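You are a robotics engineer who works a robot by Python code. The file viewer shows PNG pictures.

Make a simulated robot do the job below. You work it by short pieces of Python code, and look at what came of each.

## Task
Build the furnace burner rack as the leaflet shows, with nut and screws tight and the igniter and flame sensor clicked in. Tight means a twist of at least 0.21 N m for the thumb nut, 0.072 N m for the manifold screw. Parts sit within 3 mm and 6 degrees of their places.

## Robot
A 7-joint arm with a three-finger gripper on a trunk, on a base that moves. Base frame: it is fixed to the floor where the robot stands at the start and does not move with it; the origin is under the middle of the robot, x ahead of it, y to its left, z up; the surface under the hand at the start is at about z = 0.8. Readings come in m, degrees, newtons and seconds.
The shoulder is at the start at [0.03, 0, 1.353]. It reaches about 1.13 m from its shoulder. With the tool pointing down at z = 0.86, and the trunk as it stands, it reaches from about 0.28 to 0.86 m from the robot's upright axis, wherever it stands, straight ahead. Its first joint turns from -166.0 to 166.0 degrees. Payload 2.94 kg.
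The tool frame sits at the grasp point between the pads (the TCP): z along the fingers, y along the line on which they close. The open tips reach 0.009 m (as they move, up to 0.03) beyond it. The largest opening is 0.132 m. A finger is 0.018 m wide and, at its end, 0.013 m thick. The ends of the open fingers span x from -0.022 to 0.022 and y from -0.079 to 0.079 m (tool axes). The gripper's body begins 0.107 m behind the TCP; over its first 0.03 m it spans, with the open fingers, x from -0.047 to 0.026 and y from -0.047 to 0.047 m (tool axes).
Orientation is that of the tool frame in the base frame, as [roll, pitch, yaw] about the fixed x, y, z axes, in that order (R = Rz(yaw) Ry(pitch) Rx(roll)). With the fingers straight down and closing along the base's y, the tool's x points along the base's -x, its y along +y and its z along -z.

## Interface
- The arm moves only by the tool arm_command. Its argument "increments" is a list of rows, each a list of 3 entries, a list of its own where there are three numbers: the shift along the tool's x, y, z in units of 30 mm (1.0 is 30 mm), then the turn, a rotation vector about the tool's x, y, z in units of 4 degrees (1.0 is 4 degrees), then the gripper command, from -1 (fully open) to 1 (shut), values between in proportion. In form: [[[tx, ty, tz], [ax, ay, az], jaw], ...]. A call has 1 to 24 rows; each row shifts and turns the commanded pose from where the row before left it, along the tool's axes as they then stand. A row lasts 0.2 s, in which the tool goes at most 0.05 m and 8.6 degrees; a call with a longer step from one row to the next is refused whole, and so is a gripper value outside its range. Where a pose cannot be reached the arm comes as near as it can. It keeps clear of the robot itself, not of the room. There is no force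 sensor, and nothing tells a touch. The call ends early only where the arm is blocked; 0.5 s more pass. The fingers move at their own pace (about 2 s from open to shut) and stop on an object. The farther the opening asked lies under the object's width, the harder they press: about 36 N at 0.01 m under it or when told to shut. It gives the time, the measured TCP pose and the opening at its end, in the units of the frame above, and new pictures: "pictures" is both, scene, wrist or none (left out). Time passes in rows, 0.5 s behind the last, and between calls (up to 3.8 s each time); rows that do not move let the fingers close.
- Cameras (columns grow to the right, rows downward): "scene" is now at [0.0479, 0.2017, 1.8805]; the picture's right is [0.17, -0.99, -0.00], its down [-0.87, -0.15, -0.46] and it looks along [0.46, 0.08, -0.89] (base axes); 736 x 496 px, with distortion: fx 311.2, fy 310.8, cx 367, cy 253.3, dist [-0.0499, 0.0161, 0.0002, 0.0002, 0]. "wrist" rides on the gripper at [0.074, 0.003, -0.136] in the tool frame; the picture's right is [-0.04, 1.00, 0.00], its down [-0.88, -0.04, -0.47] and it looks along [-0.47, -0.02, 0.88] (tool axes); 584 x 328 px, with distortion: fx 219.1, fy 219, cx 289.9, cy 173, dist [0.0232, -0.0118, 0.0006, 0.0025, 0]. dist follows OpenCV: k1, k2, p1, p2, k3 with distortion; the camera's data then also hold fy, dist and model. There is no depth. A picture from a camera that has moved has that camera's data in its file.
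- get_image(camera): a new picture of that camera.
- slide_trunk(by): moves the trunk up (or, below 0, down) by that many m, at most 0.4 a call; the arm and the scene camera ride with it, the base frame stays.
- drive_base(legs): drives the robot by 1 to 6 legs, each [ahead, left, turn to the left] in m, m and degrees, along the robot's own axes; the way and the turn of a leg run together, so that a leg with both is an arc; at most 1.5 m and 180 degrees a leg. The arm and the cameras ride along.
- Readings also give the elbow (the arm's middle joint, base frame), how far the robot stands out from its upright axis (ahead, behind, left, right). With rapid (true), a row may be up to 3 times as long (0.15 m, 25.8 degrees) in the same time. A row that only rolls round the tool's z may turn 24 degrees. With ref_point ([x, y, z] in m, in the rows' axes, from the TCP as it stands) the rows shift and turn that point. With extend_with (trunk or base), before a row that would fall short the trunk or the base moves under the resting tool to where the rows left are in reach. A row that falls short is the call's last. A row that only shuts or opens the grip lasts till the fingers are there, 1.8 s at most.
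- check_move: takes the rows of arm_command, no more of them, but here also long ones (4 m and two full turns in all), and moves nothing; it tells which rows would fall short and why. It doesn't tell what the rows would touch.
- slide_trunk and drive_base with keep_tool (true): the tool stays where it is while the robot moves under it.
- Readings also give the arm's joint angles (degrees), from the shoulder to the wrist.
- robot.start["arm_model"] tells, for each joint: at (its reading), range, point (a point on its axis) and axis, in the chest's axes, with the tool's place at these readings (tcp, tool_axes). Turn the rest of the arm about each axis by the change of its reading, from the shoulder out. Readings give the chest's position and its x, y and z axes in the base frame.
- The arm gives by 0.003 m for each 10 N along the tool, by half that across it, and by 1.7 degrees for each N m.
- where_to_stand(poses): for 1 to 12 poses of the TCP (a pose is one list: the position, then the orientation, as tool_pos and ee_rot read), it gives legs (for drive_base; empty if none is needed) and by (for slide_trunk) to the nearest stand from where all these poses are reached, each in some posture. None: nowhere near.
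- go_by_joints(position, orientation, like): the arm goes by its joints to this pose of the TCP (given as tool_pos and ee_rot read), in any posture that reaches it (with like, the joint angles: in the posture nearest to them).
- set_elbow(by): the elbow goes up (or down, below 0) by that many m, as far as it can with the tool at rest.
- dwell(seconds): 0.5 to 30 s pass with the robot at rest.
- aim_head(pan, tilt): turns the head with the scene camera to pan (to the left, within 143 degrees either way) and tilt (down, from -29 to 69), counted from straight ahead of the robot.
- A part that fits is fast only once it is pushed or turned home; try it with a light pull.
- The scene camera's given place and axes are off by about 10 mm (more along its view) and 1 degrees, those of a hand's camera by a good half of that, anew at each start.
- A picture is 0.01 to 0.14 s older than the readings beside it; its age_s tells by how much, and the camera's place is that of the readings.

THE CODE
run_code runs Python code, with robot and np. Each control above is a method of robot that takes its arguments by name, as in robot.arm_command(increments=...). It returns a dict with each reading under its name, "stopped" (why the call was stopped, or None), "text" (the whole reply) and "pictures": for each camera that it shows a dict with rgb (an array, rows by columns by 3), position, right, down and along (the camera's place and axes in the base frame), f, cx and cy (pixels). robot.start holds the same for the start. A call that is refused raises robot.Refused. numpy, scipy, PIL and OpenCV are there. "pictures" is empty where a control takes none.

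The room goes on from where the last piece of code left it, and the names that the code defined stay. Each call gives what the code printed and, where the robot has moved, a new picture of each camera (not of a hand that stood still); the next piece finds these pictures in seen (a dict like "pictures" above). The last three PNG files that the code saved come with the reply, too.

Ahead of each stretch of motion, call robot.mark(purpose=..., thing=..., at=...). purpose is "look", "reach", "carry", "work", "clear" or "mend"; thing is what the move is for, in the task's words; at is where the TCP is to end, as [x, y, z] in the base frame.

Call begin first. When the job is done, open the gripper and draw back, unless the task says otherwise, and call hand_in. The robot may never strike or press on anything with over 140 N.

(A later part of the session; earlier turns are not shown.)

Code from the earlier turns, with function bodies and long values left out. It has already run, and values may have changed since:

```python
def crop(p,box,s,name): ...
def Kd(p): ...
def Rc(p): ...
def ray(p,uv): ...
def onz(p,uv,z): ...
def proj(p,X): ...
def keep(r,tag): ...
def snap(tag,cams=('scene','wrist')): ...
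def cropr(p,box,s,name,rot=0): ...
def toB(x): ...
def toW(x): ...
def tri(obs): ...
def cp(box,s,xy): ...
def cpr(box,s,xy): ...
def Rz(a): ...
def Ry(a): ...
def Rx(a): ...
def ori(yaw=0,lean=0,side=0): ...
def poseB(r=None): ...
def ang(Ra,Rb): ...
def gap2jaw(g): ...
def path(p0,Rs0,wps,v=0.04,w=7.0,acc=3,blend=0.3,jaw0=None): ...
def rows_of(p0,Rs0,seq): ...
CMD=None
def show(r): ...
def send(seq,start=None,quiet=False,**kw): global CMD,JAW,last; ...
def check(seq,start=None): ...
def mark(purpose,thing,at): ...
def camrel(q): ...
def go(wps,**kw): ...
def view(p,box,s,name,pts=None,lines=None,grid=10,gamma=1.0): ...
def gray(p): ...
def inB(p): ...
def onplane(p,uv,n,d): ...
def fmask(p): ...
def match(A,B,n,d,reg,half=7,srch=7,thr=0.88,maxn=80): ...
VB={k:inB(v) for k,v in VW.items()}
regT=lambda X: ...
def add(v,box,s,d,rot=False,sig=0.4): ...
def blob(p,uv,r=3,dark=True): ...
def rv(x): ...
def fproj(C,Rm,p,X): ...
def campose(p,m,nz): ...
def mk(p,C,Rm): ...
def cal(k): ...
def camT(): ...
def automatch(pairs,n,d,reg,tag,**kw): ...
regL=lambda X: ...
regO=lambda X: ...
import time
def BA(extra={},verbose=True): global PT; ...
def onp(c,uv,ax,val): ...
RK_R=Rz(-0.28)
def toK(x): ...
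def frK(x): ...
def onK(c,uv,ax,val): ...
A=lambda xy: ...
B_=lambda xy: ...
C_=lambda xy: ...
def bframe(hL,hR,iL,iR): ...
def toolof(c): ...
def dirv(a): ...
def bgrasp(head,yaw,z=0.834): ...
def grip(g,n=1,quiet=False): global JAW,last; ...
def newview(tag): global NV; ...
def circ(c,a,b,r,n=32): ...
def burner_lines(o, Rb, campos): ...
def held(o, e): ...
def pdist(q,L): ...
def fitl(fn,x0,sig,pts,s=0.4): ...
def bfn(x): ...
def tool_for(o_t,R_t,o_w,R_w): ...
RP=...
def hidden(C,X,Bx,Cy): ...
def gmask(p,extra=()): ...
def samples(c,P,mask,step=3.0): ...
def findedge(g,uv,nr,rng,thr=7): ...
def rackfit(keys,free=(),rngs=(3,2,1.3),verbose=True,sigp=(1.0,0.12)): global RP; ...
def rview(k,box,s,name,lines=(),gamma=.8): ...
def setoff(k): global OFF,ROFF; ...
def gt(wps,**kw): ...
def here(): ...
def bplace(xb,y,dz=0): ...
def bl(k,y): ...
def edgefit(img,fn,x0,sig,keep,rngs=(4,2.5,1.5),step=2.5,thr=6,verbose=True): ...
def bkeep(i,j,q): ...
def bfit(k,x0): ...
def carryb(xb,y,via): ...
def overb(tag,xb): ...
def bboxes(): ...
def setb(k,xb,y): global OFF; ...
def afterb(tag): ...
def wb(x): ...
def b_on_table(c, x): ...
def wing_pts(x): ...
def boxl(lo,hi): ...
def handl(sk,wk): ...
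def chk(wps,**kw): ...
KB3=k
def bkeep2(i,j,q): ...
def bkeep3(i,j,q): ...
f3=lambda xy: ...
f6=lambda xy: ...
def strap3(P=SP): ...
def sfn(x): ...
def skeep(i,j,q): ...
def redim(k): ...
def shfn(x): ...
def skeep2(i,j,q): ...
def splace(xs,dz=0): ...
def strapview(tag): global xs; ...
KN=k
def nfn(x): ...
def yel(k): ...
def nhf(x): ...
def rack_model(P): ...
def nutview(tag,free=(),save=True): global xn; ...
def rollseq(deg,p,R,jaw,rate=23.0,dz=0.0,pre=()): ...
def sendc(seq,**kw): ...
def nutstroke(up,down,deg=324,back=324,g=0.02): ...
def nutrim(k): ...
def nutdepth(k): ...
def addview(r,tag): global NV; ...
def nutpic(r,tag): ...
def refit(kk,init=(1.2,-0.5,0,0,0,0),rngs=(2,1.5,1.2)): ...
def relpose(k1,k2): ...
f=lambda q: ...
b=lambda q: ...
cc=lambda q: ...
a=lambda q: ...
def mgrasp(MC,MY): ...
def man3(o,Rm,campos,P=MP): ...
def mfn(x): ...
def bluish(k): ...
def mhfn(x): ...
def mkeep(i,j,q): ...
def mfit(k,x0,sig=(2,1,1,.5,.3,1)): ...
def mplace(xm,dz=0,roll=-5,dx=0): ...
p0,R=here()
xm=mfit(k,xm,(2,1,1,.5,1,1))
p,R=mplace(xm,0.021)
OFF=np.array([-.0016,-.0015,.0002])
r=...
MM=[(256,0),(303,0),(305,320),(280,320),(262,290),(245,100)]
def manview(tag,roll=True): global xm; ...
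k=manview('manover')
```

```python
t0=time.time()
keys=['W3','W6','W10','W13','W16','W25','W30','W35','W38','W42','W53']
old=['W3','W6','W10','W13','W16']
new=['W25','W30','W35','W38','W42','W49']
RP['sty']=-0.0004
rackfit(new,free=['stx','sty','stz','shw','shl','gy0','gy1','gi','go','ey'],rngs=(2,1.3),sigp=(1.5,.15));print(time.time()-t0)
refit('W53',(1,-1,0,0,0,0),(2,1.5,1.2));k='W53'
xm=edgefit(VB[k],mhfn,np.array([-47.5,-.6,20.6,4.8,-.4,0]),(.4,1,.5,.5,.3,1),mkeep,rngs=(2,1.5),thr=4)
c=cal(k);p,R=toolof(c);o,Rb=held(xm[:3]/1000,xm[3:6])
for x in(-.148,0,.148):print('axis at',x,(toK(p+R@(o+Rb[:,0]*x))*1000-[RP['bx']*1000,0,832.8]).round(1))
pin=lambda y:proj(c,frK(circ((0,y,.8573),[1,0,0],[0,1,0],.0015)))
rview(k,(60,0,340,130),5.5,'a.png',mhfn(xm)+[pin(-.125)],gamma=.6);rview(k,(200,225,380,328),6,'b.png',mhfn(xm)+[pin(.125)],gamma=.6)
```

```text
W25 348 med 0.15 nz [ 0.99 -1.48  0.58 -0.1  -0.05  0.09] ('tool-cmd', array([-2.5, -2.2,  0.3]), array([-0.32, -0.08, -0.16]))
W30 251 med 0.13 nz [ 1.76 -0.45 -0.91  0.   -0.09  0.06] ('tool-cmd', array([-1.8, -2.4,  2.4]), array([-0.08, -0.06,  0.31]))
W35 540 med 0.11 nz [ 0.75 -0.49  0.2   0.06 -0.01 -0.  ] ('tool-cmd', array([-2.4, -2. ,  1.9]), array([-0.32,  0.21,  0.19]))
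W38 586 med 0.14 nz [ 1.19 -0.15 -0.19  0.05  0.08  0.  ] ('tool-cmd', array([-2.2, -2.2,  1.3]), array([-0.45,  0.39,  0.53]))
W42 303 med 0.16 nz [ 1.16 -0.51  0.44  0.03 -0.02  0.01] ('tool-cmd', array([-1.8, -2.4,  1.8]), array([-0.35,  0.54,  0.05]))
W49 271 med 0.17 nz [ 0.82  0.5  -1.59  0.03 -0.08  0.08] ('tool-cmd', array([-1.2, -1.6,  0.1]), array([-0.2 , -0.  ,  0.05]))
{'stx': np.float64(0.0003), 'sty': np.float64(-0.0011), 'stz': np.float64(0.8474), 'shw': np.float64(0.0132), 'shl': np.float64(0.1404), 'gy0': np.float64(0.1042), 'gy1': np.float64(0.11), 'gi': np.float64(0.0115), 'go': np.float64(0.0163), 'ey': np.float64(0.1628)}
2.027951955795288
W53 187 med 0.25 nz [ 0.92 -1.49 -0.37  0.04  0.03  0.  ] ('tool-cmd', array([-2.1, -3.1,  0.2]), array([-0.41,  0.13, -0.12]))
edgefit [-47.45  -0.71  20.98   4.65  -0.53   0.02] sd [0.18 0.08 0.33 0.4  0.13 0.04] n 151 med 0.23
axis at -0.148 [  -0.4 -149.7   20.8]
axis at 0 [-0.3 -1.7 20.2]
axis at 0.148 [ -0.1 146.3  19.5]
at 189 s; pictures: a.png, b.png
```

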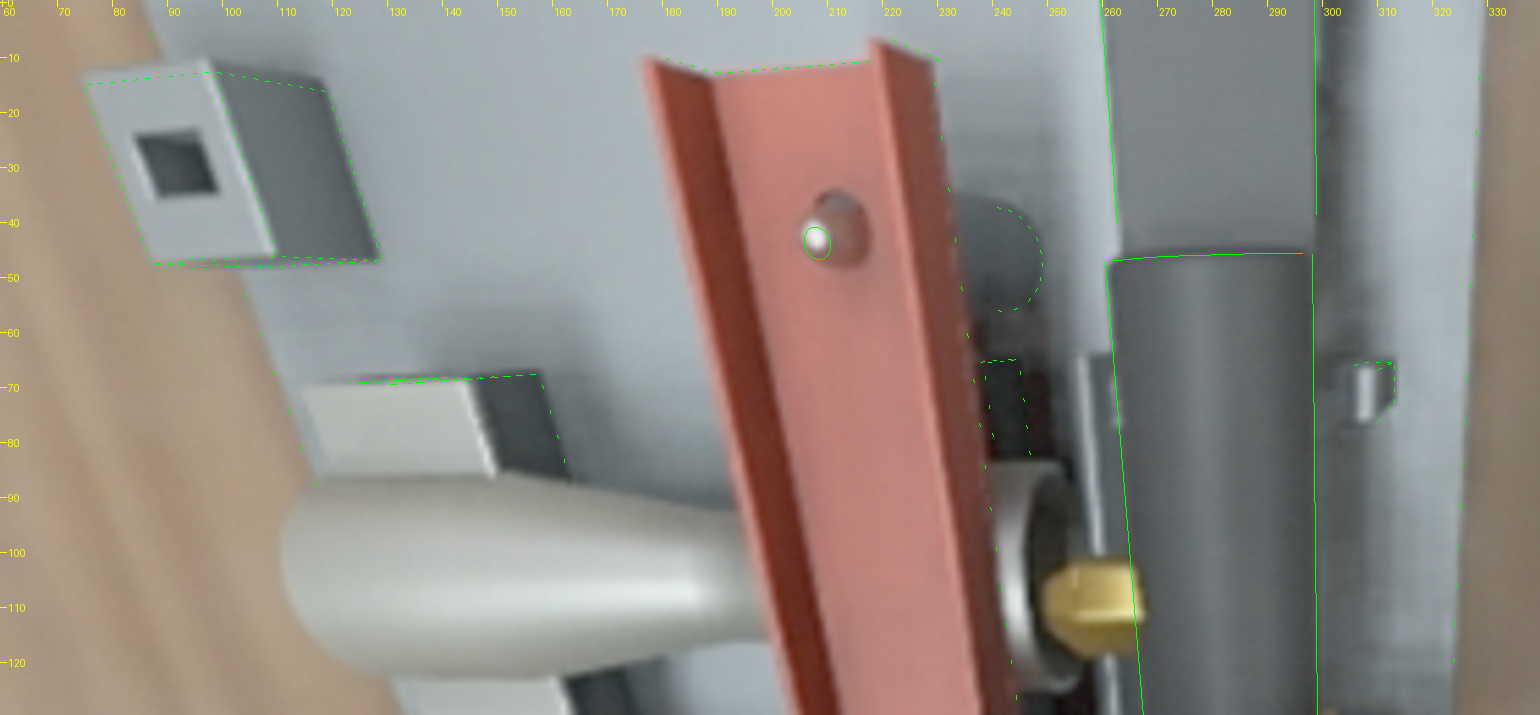

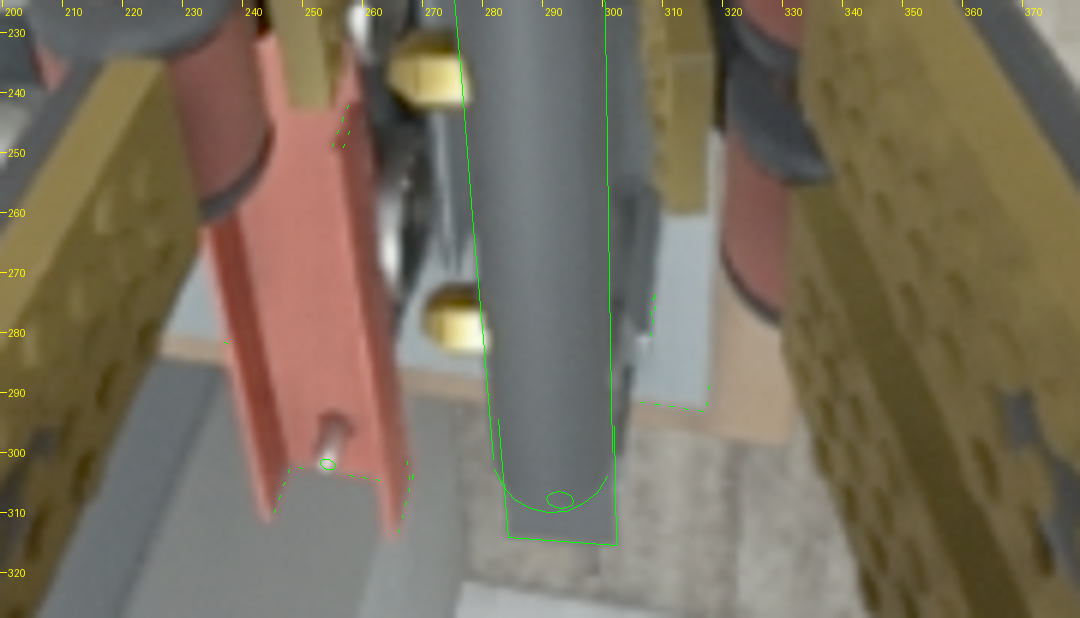

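```python
setoff(k);OFF[1]+=0.0008
xm_=xm.copy();xm_[4]=-0.35;xm_[2]=20.8
p,R=mplace(xm_,0.0)
r=gt([dict(p=p+[0,0,0.015],R=R,v=0.004),dict(p=p,v=0.004)],acc=2)
```

```text
t=191.0 p=[0.4648 0.3913 0.8535] yaw=89.6 lean=-0.1 side=-9.8 gap=0.0219 J=[-19.8, -10.1, 43.2, 117.2, -16.5, 22.8, -35.1] stop=None err_mm=[-1.9 -1.2  0.2] err_deg=[-0.17 -0.02 -0.16]
at 191 s; pictures: scene, wrist
```

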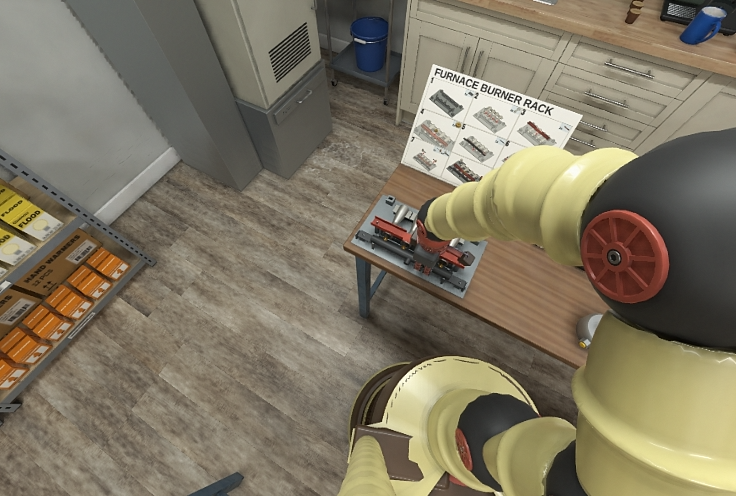

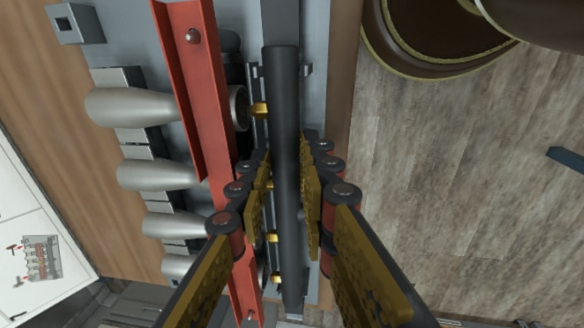

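```python
RP['sty']=-0.0005
k=manview('mandown')
```

```text
W54 cam-derived tool - cmd [-1.8 -1.   1.1] [-0.13 -0.07 -0.13]
W54 223 med 0.26 nz [ 0.43 -0.94 -0.74  0.05  0.12  0.03] ('tool-cmd', array([-1.7, -1.8,  0.4]), array([-0.08,  0.05, -0.1 ]))
edgefit [-46.74  -0.75  21.59   4.52  -0.35   0.04] sd [0.13 0.07 0.35 0.39 0.12 0.04] n 167 med 0.19
axis at -0.148 [   0.7 -148.    -1.1]
axis at 0 [ 0.6 -0.  -0.3]
axis at 0.148 [  0.5 147.9   0.6]
at 191 s; pictures: a.png, b.png
```

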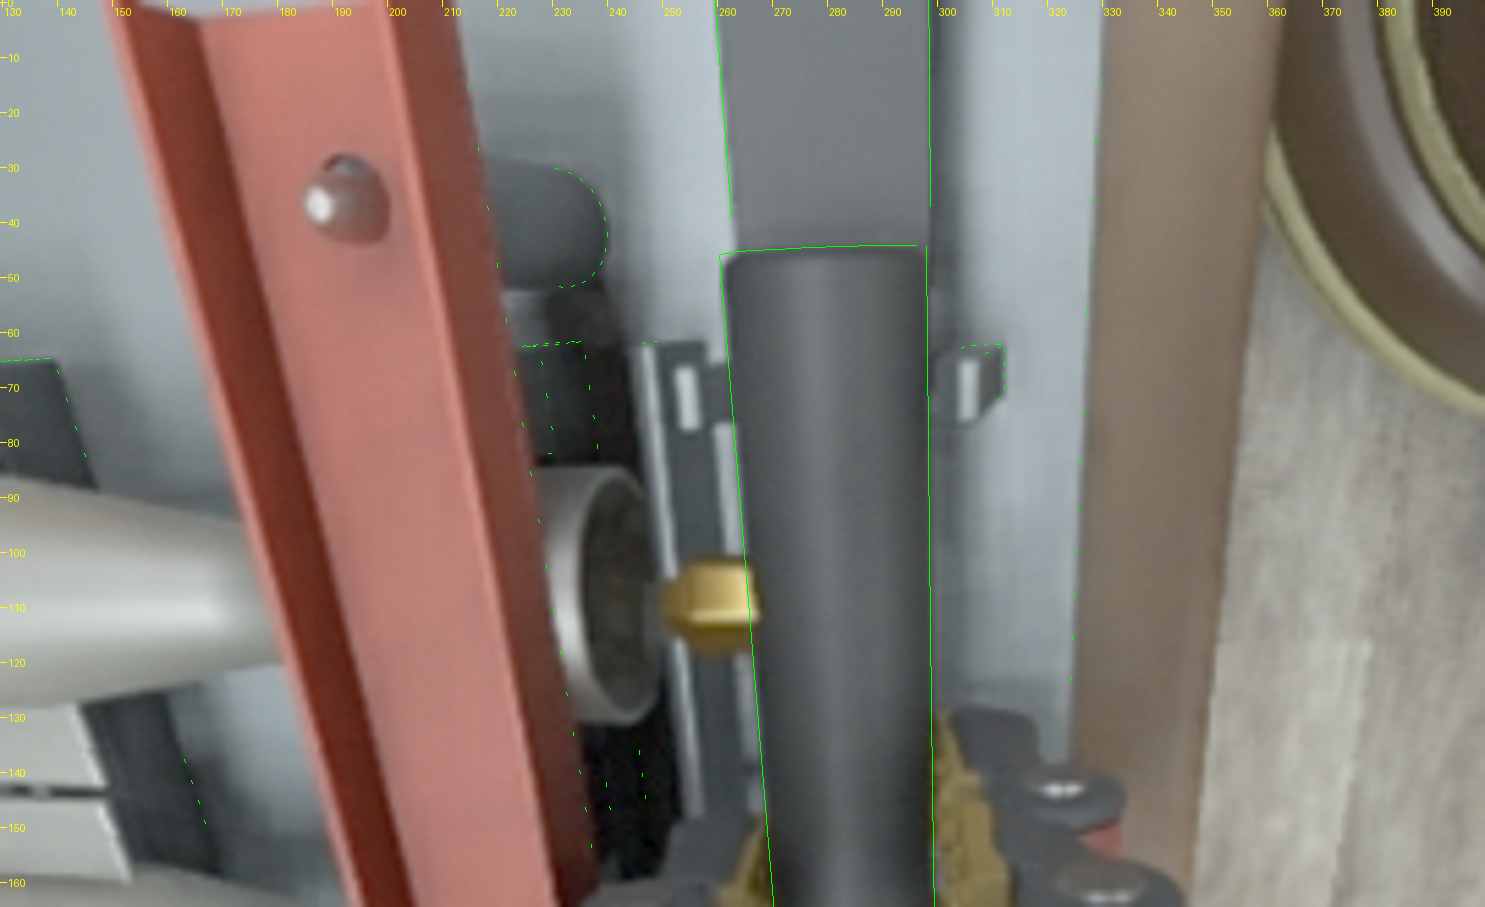

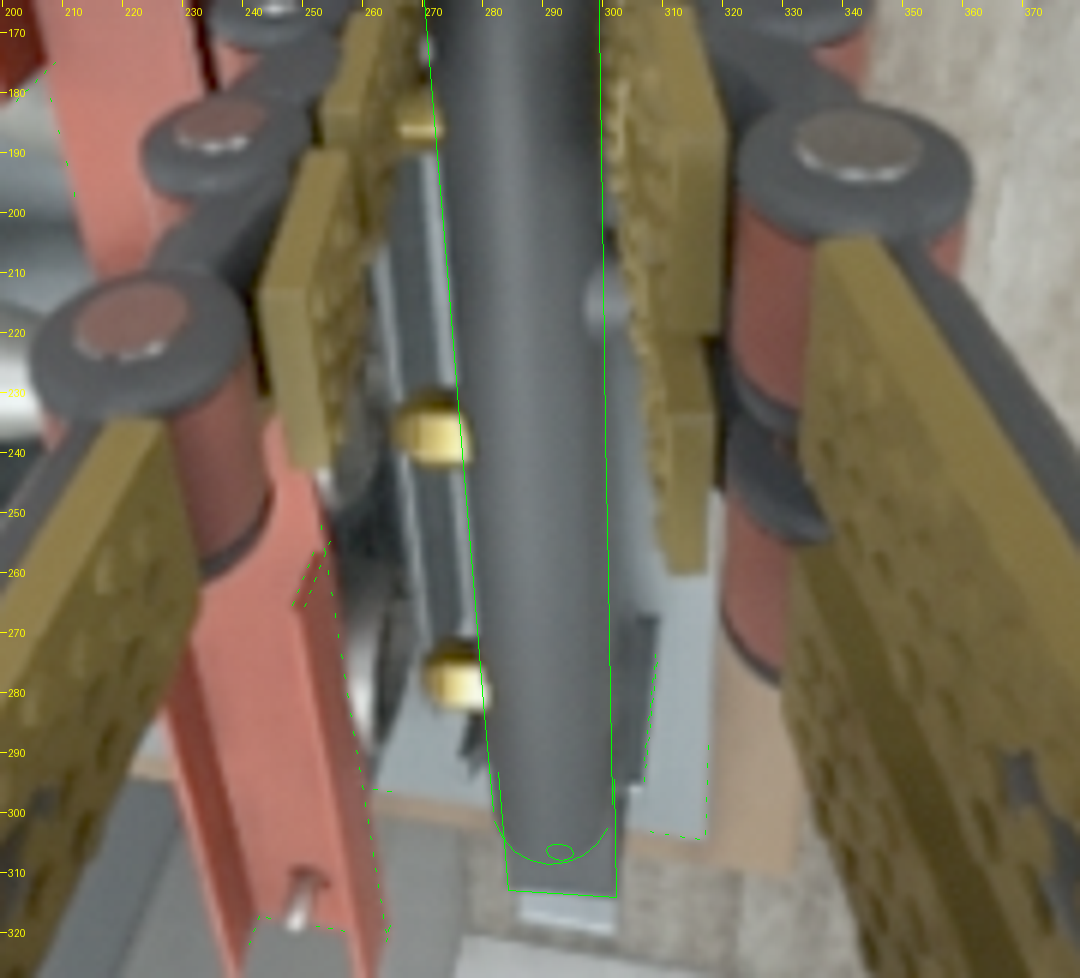

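```python
p0,R=here();mark('clear','manifold',p0-R[:,2]*0.04)
r=grip(0.0285)
```

```text
t=192.2 p=[0.4648 0.3916 0.8536] yaw=89.7 lean=-0.0 side=-9.9 gap=0.0283 J=[-19.9, -10.0, 43.2, 117.1, -16.5, 22.8, -35.0] stop=None err_mm=[-1.9 -0.9  0.3] err_deg=[-0.07 -0.12 -0.06]
at 192 s; pictures: scene, wrist
```

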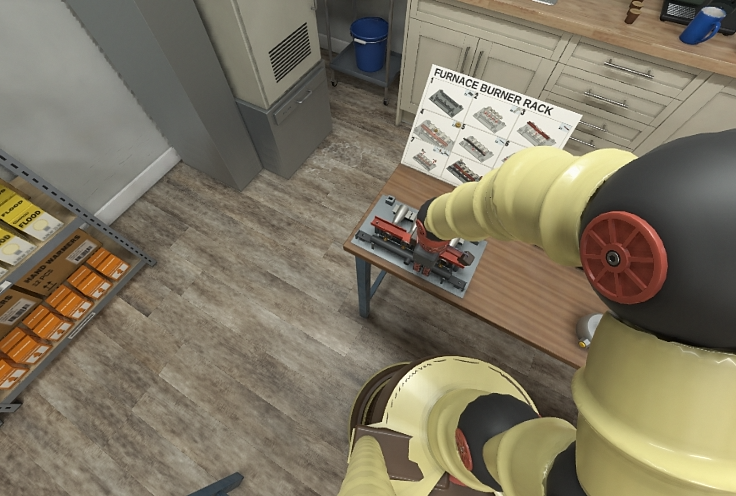

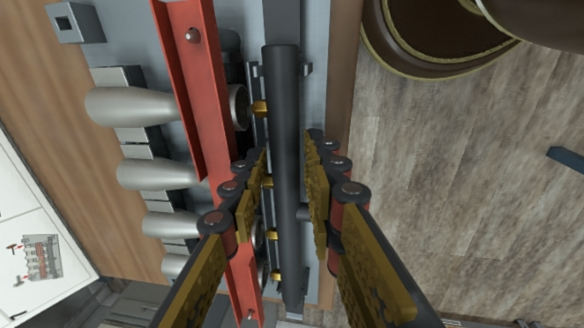

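```python
k=newview('manrel');VB[k]['mask']=[MM];VB[k]['xbox']=bboxes();refit(k,(0.5,-.5,0,0,0,0),(3,2,1.3));x_=mfit(k,xm+[0,0,0,5,0,0],(1,2,1,2,.3,1))
c=cal(k);p,R=toolof(c);o,Rb=held(x_[:3]/1000,x_[3:6])
for x in(-.148,0,.148):print('axis at',x,(toK(p+R@(o+Rb[:,0]*x))*1000-[RP['bx']*1000,0,832.8]).round(1))
view(VB['W5'],(0,0,215,230),6,'a.png',gamma=.8);view(VB['W8'],(60,245,310,328),6,'b.png',gamma=.7);view(VB[KB3],(0,90,215,328),5.5,'c.png',gamma=.8)
```

```text
W55 cam-derived tool - cmd [-1.9 -0.6  1.3] [-0.11 -0.1  -0.11]
W55 226 med 0.25 nz [ 0.42 -1.08 -0.72  0.08  0.11  0.04] ('tool-cmd', array([-1.7, -1.5,  0.6]), array([-0.03,  0.01, -0.07]))
edgefit [-46.38  -0.83  22.58  10.76  -0.42   0.06] sd [0.12 0.08 0.35 0.58 0.12 0.04] n 163 med 0.17
axis at -0.148 [   1.  -148.1   -2.1]
axis at 0 [ 0.8 -0.1 -1. ]
axis at 0.148 [  0.5 147.9   0.2]
at 192 s; pictures: a.png, b.png, c.png
```

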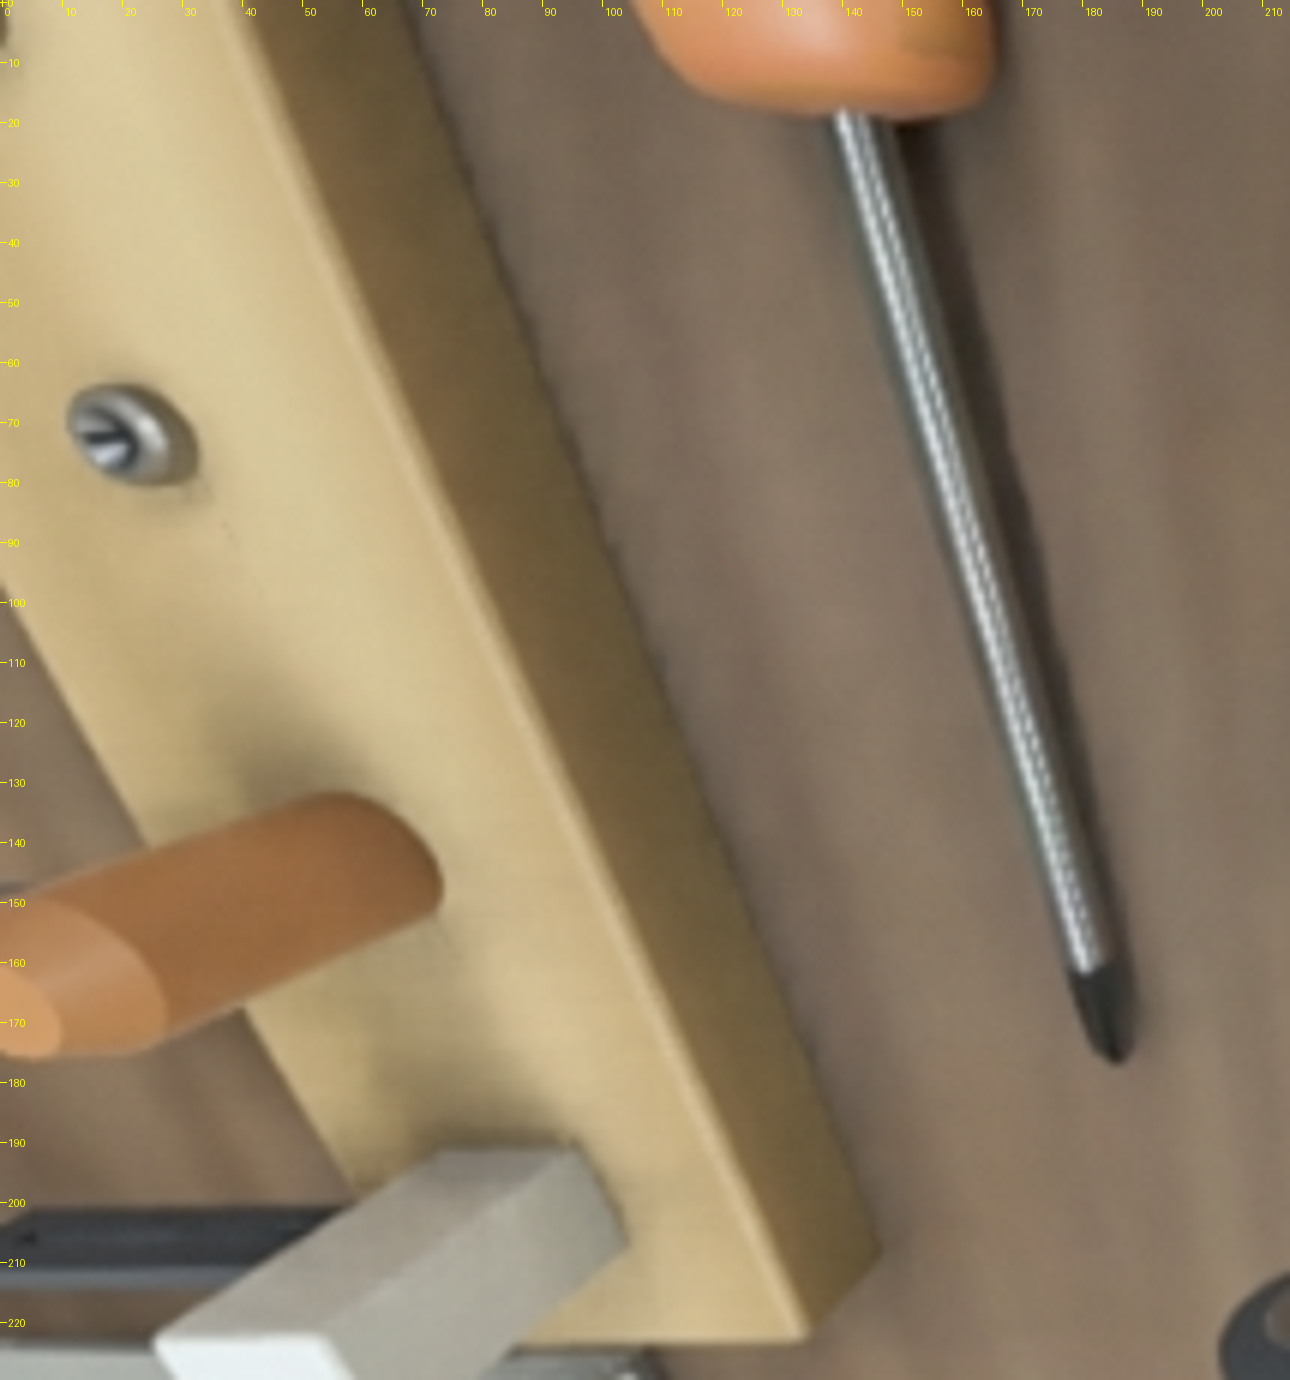

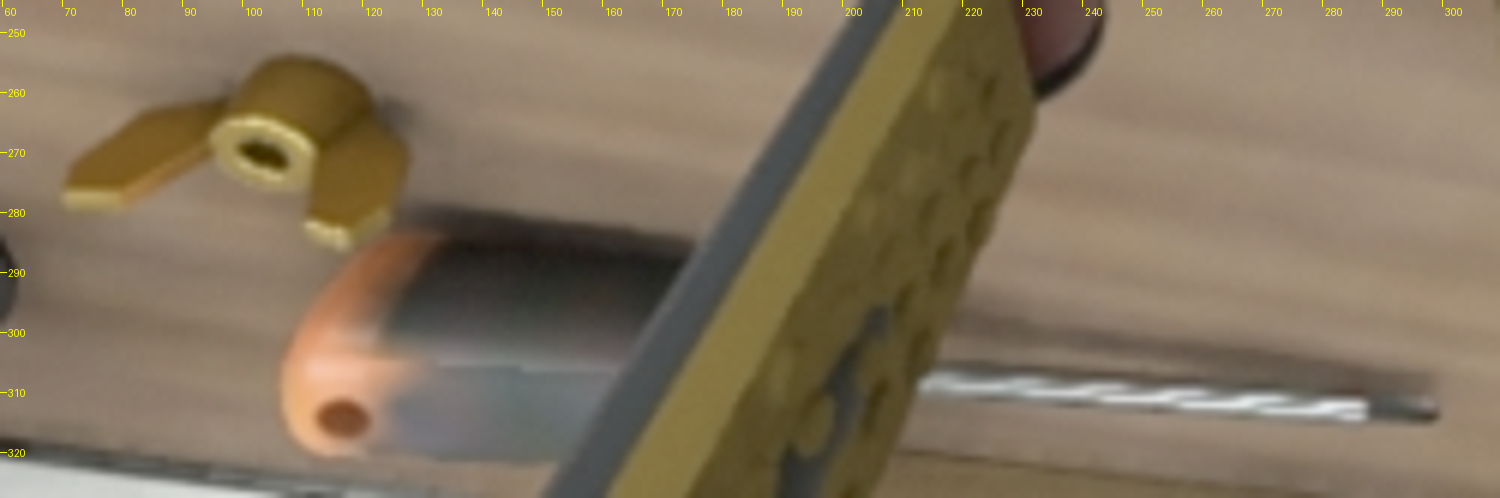

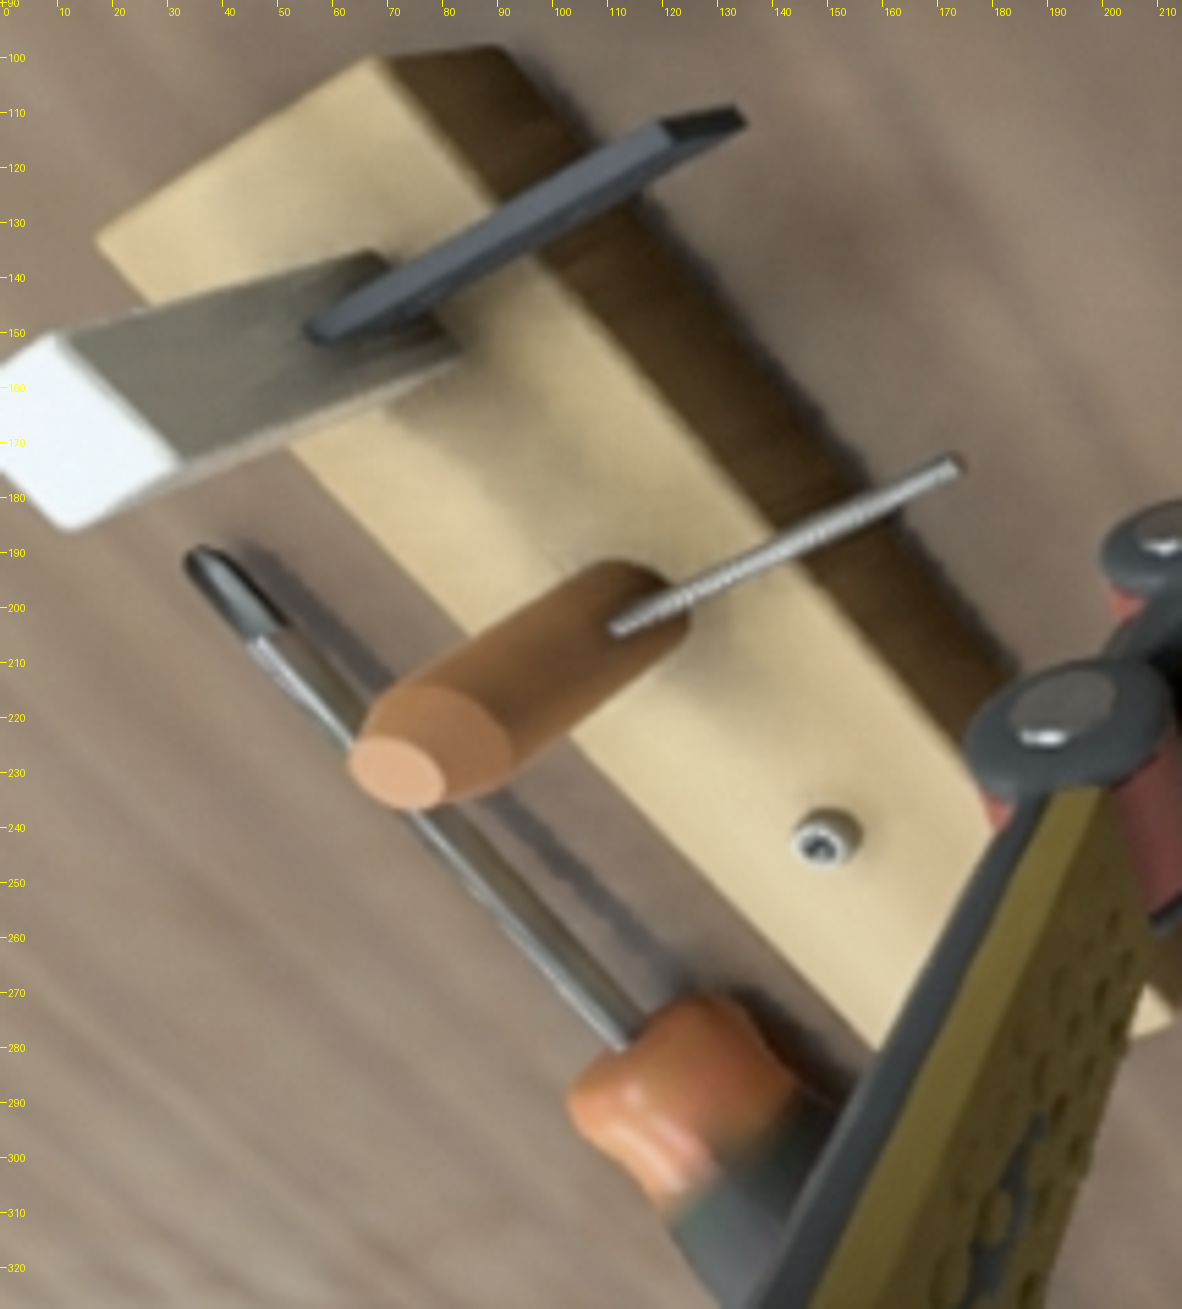

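```python
for kk in('W34','W42','W49'):
    c=cal(kk);fn=lambda x:[proj(c,frK(circ((x[0]/1000,x[1]/1000,.8648),[1,0,0],[0,1,0],x[2]/1000)))]
    edgefit(VB[kk],fn,np.array([0,0,13.9]),[1,1,1],lambda i,j,q:True,rngs=(2,1.5),step=1.5,thr=5)
c4=cal('W4');c5=cal('W5');c8=cal('W8');c12=cal(KB3);c1=cal('W1');c23=cal(KN);c24=cal('W24')
a=lambda q:cp((0,0),6,q);b=lambda q:cp((60,245),6,q);cc=lambda q:cp((0,90),5.5,q);w1=lambda q:cp((140,0),6,q);w4=lambda q:cp((40,0),6,q)
print('tip',tri([(c5,a((1118,1063))),(c8,b((1440,412))),(c12,cc((192,553))),(c4,w4((1035,888)))]))
print('hang hole',tri([(c8,b((344,419))),(c1,w1((165,491)))]))
print('wingnut',tri([(c8,b((263,153))),(c1,w1((134,337)))]),'wings',tri([(c8,b((90,200))),(c1,w1((50,318)))])[0],tri([(c8,b((340,232))),(c1,w1((180,362)))])[0])
print('screwB',tri([(c5,a((108,438))),(c12,cc((820,848))),(c4,w4((398,447)))]))
print('screwB r',[np.linalg.norm(onz(c5,a(q),.8225)[:2]-[.7686,.0705]).round(4) for q in[(200,455),(150,486),(135,384)]])
for n,q in[('butt',(124,490)),('rearN',(160,434)),('rearF',(180,546)),('midN',(260,462)),('midF',(270,577)),('neckN',(390,526)),('neckF',(372,594)),('collN',(445,532)),('collF',(440,615)),('front',(468,580))]:print(n,onz(c1,w1(q),.814))
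print('black',tri([(c23,blob(c23,(466,259),5)),(cal('S0'),cp((400,190),7,(218,182)))]))
print('block',[onz(c1,w1(q),.8208) for q in[(348,693),(333,826),(795,950),(828,833)]])
view(VB[KN],(470,150,584,328),7,'a.png',gamma=.6);view(VB['W24'],(480,170,584,328),7,'b.png',gamma=.6);view(VB['W36'],(520,200,584,328),8,'c.png',gamma=.6)
```

```text
edgefit [ 0.14  0.94 13.89] sd [0.07 0.07 0.05] n 64 med 0.08
edgefit [ 0.41 -0.34 13.62] sd [0.1  0.08 0.06] n 63 med 0.12
edgefit [ 0.38 -0.36 13.68] sd [0.08 0.07 0.06] n 63 med 0.08
tip (array([0.6985, 0.1466, 0.8074]), [array([-0.1,  1. ]), array([ 0.3, -0.5]), array([1.1, 0.9]), array([-0.2,  0.1])])
hang hole (array([ 0.6961, -0.0431,  0.8334]), [array([ 0.4, -0. ]), array([-0.2, -0.1])])
wingnut (array([ 0.6592, -0.0636,  0.8136]), [array([ 0.5, -0. ]), array([-0.2, -0.1])]) wings [ 0.6599 -0.0819  0.8248] [ 0.66   -0.0447  0.8244]
screwB (array([0.7691, 0.0709, 0.825 ]), [array([-0.7,  1.2]), array([0.9, 0.6]), array([1.2, 0.2])])
screwB r [np.float64(0.0059), np.float64(0.0043), np.float64(0.0052)]
butt [ 0.705  -0.0642  0.814 ]
rearN [ 0.6845 -0.0541  0.814 ]
rearF [ 0.7169 -0.0462  0.814 ]
midN [ 0.683  -0.0235  0.814 ]
midF [ 0.7176 -0.0174  0.814 ]
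neckN [0.6893 0.0182 0.814 ]
neckF [0.7125 0.0153 0.814 ]
collN [0.6856 0.0354 0.814 ]
collF [0.7123 0.0377 0.814 ]
front [0.6982 0.0449 0.814 ]
black (array([ 0.7185, -0.1529,  0.8948]), [array([-0.3,  0.9]), array([0. , 0.2])])
block [array([0.7457, 0.0137, 0.8208]), array([0.7952, 0.0141, 0.8208]), array([0.7908, 0.1841, 0.8208]), array([0.7429, 0.1828, 0.8208])]
at 192 s; pictures: a.png, b.png, c.png
```

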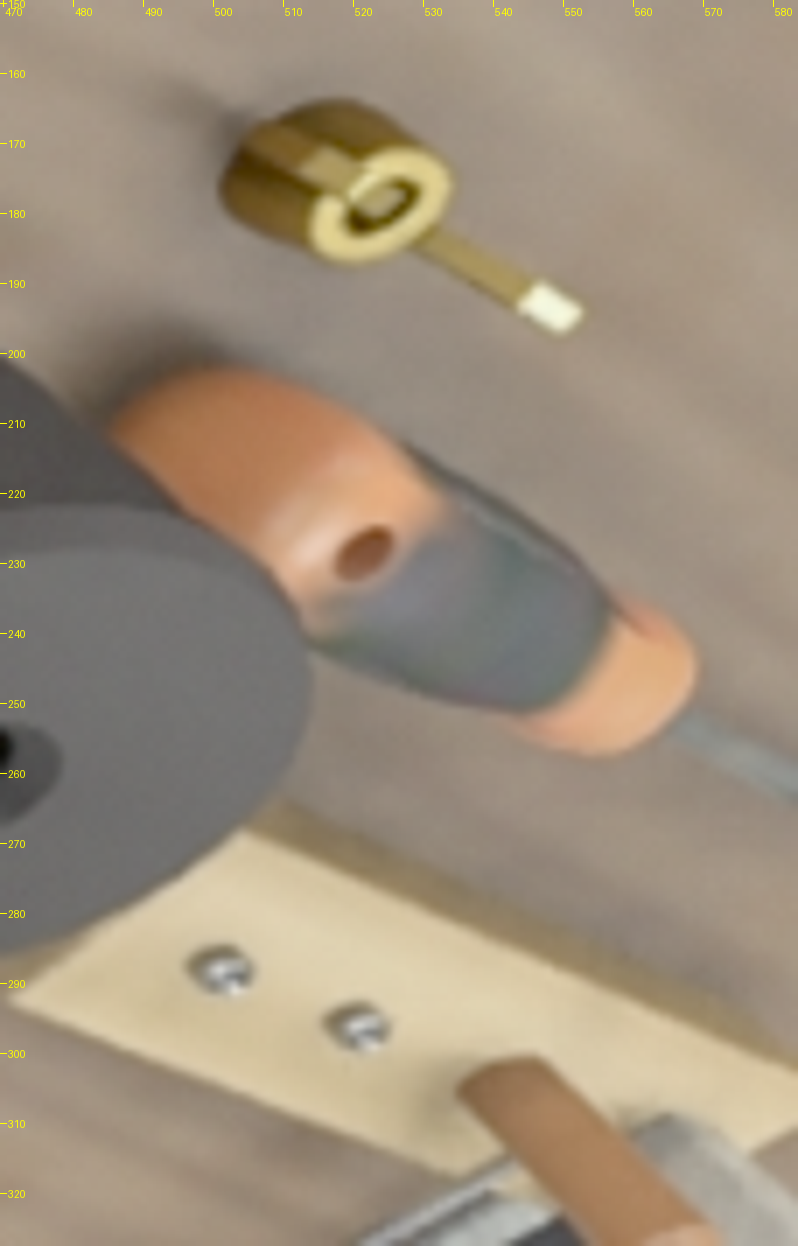

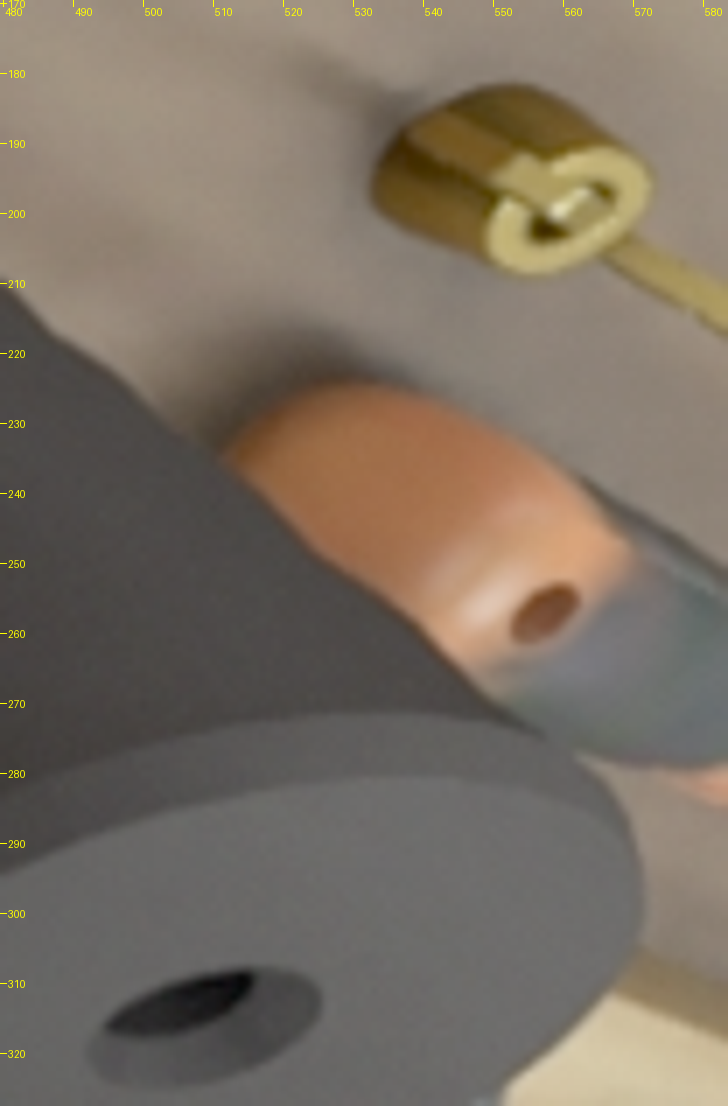

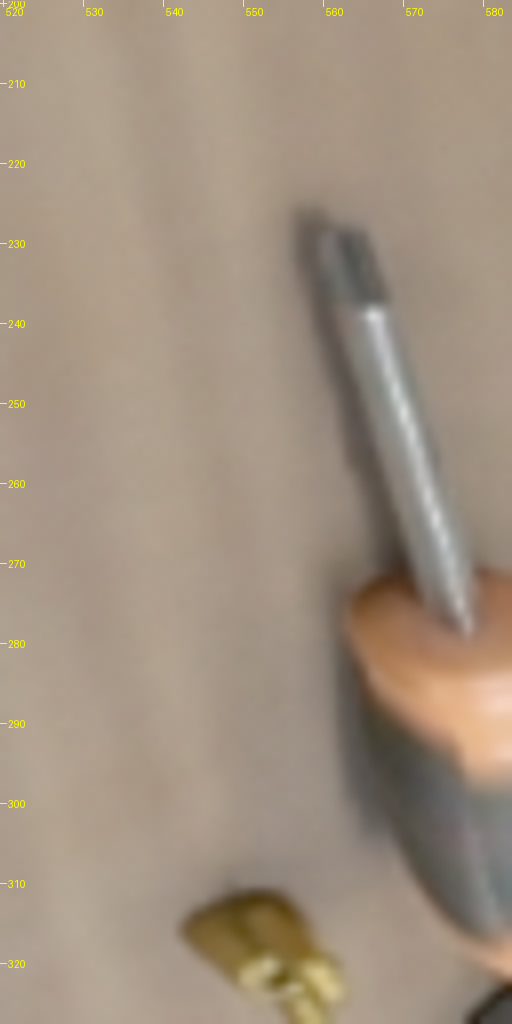

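```python
p0,R=here();OFF=np.array([-.0017,-.0012,.001]);ROFF=np.eye(3);p0=CMD[0]+OFF
SA=np.array([0.7687,0.0361,0.8258]);SB=np.array([0.7688,0.0707,0.8258])
pg=SA+[0.0065,0,0];pg[2]=0.8512
wps=[dict(p=p0-R[:,2]*0.02+[-0.001,0,0],v=0.008),dict(p=p0-R[:,2]*0.06+[-0.002,0,0],v=0.02),dict(p=[0.55,0.28,0.925],R=ori(60),jaw=gap2jaw(0.019)),dict(p=pg+[-0.02,0.01,0.065],R=ori(0)),dict(p=pg+[0,0,0.04],v=0.02),dict(p=pg+[0,0,0.013],v=0.012)]
mark('reach','manifold screw',pg);r=gt(wps)
```

```text
t=198.0 p=[0.7744 0.0367 0.8649] yaw=0.1 lean=-0.2 side=-0.3 gap=0.0191 J=[30.8, 25.7, 27.6, 77.6, -0.4, 48.8, -10.9] stop=None err_mm=[-2.5 -0.6  1.7] err_deg=[-0.3  0.2  0.1]
at 198 s; pictures: scene, wrist
```

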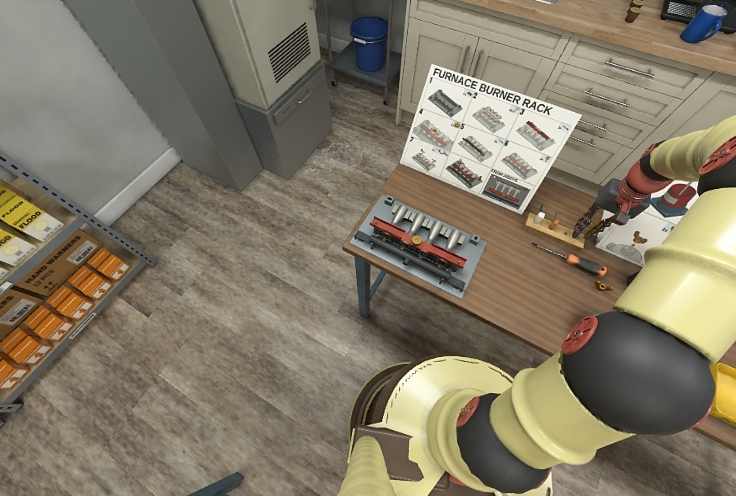

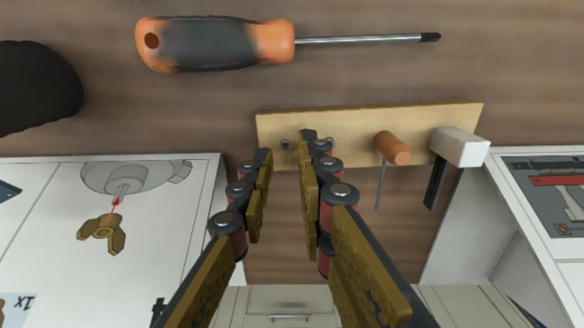

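```python
k=newview('scrAhover');KSA=k;c=cal(k)
view(c,(245,105,345,180),14,'a.png',grid=5,gamma=.8);view(c,(125,5,450,85),4.8,'b.png',gamma=.7);view(c,(360,90,500,220),9,'c.png',gamma=.8)
```

```text
W56 cam-derived tool - cmd [-1.6 -0.3  1.4] [-0.3   0.03  0.18]
at 198 s; pictures: a.png, b.png, c.png
```

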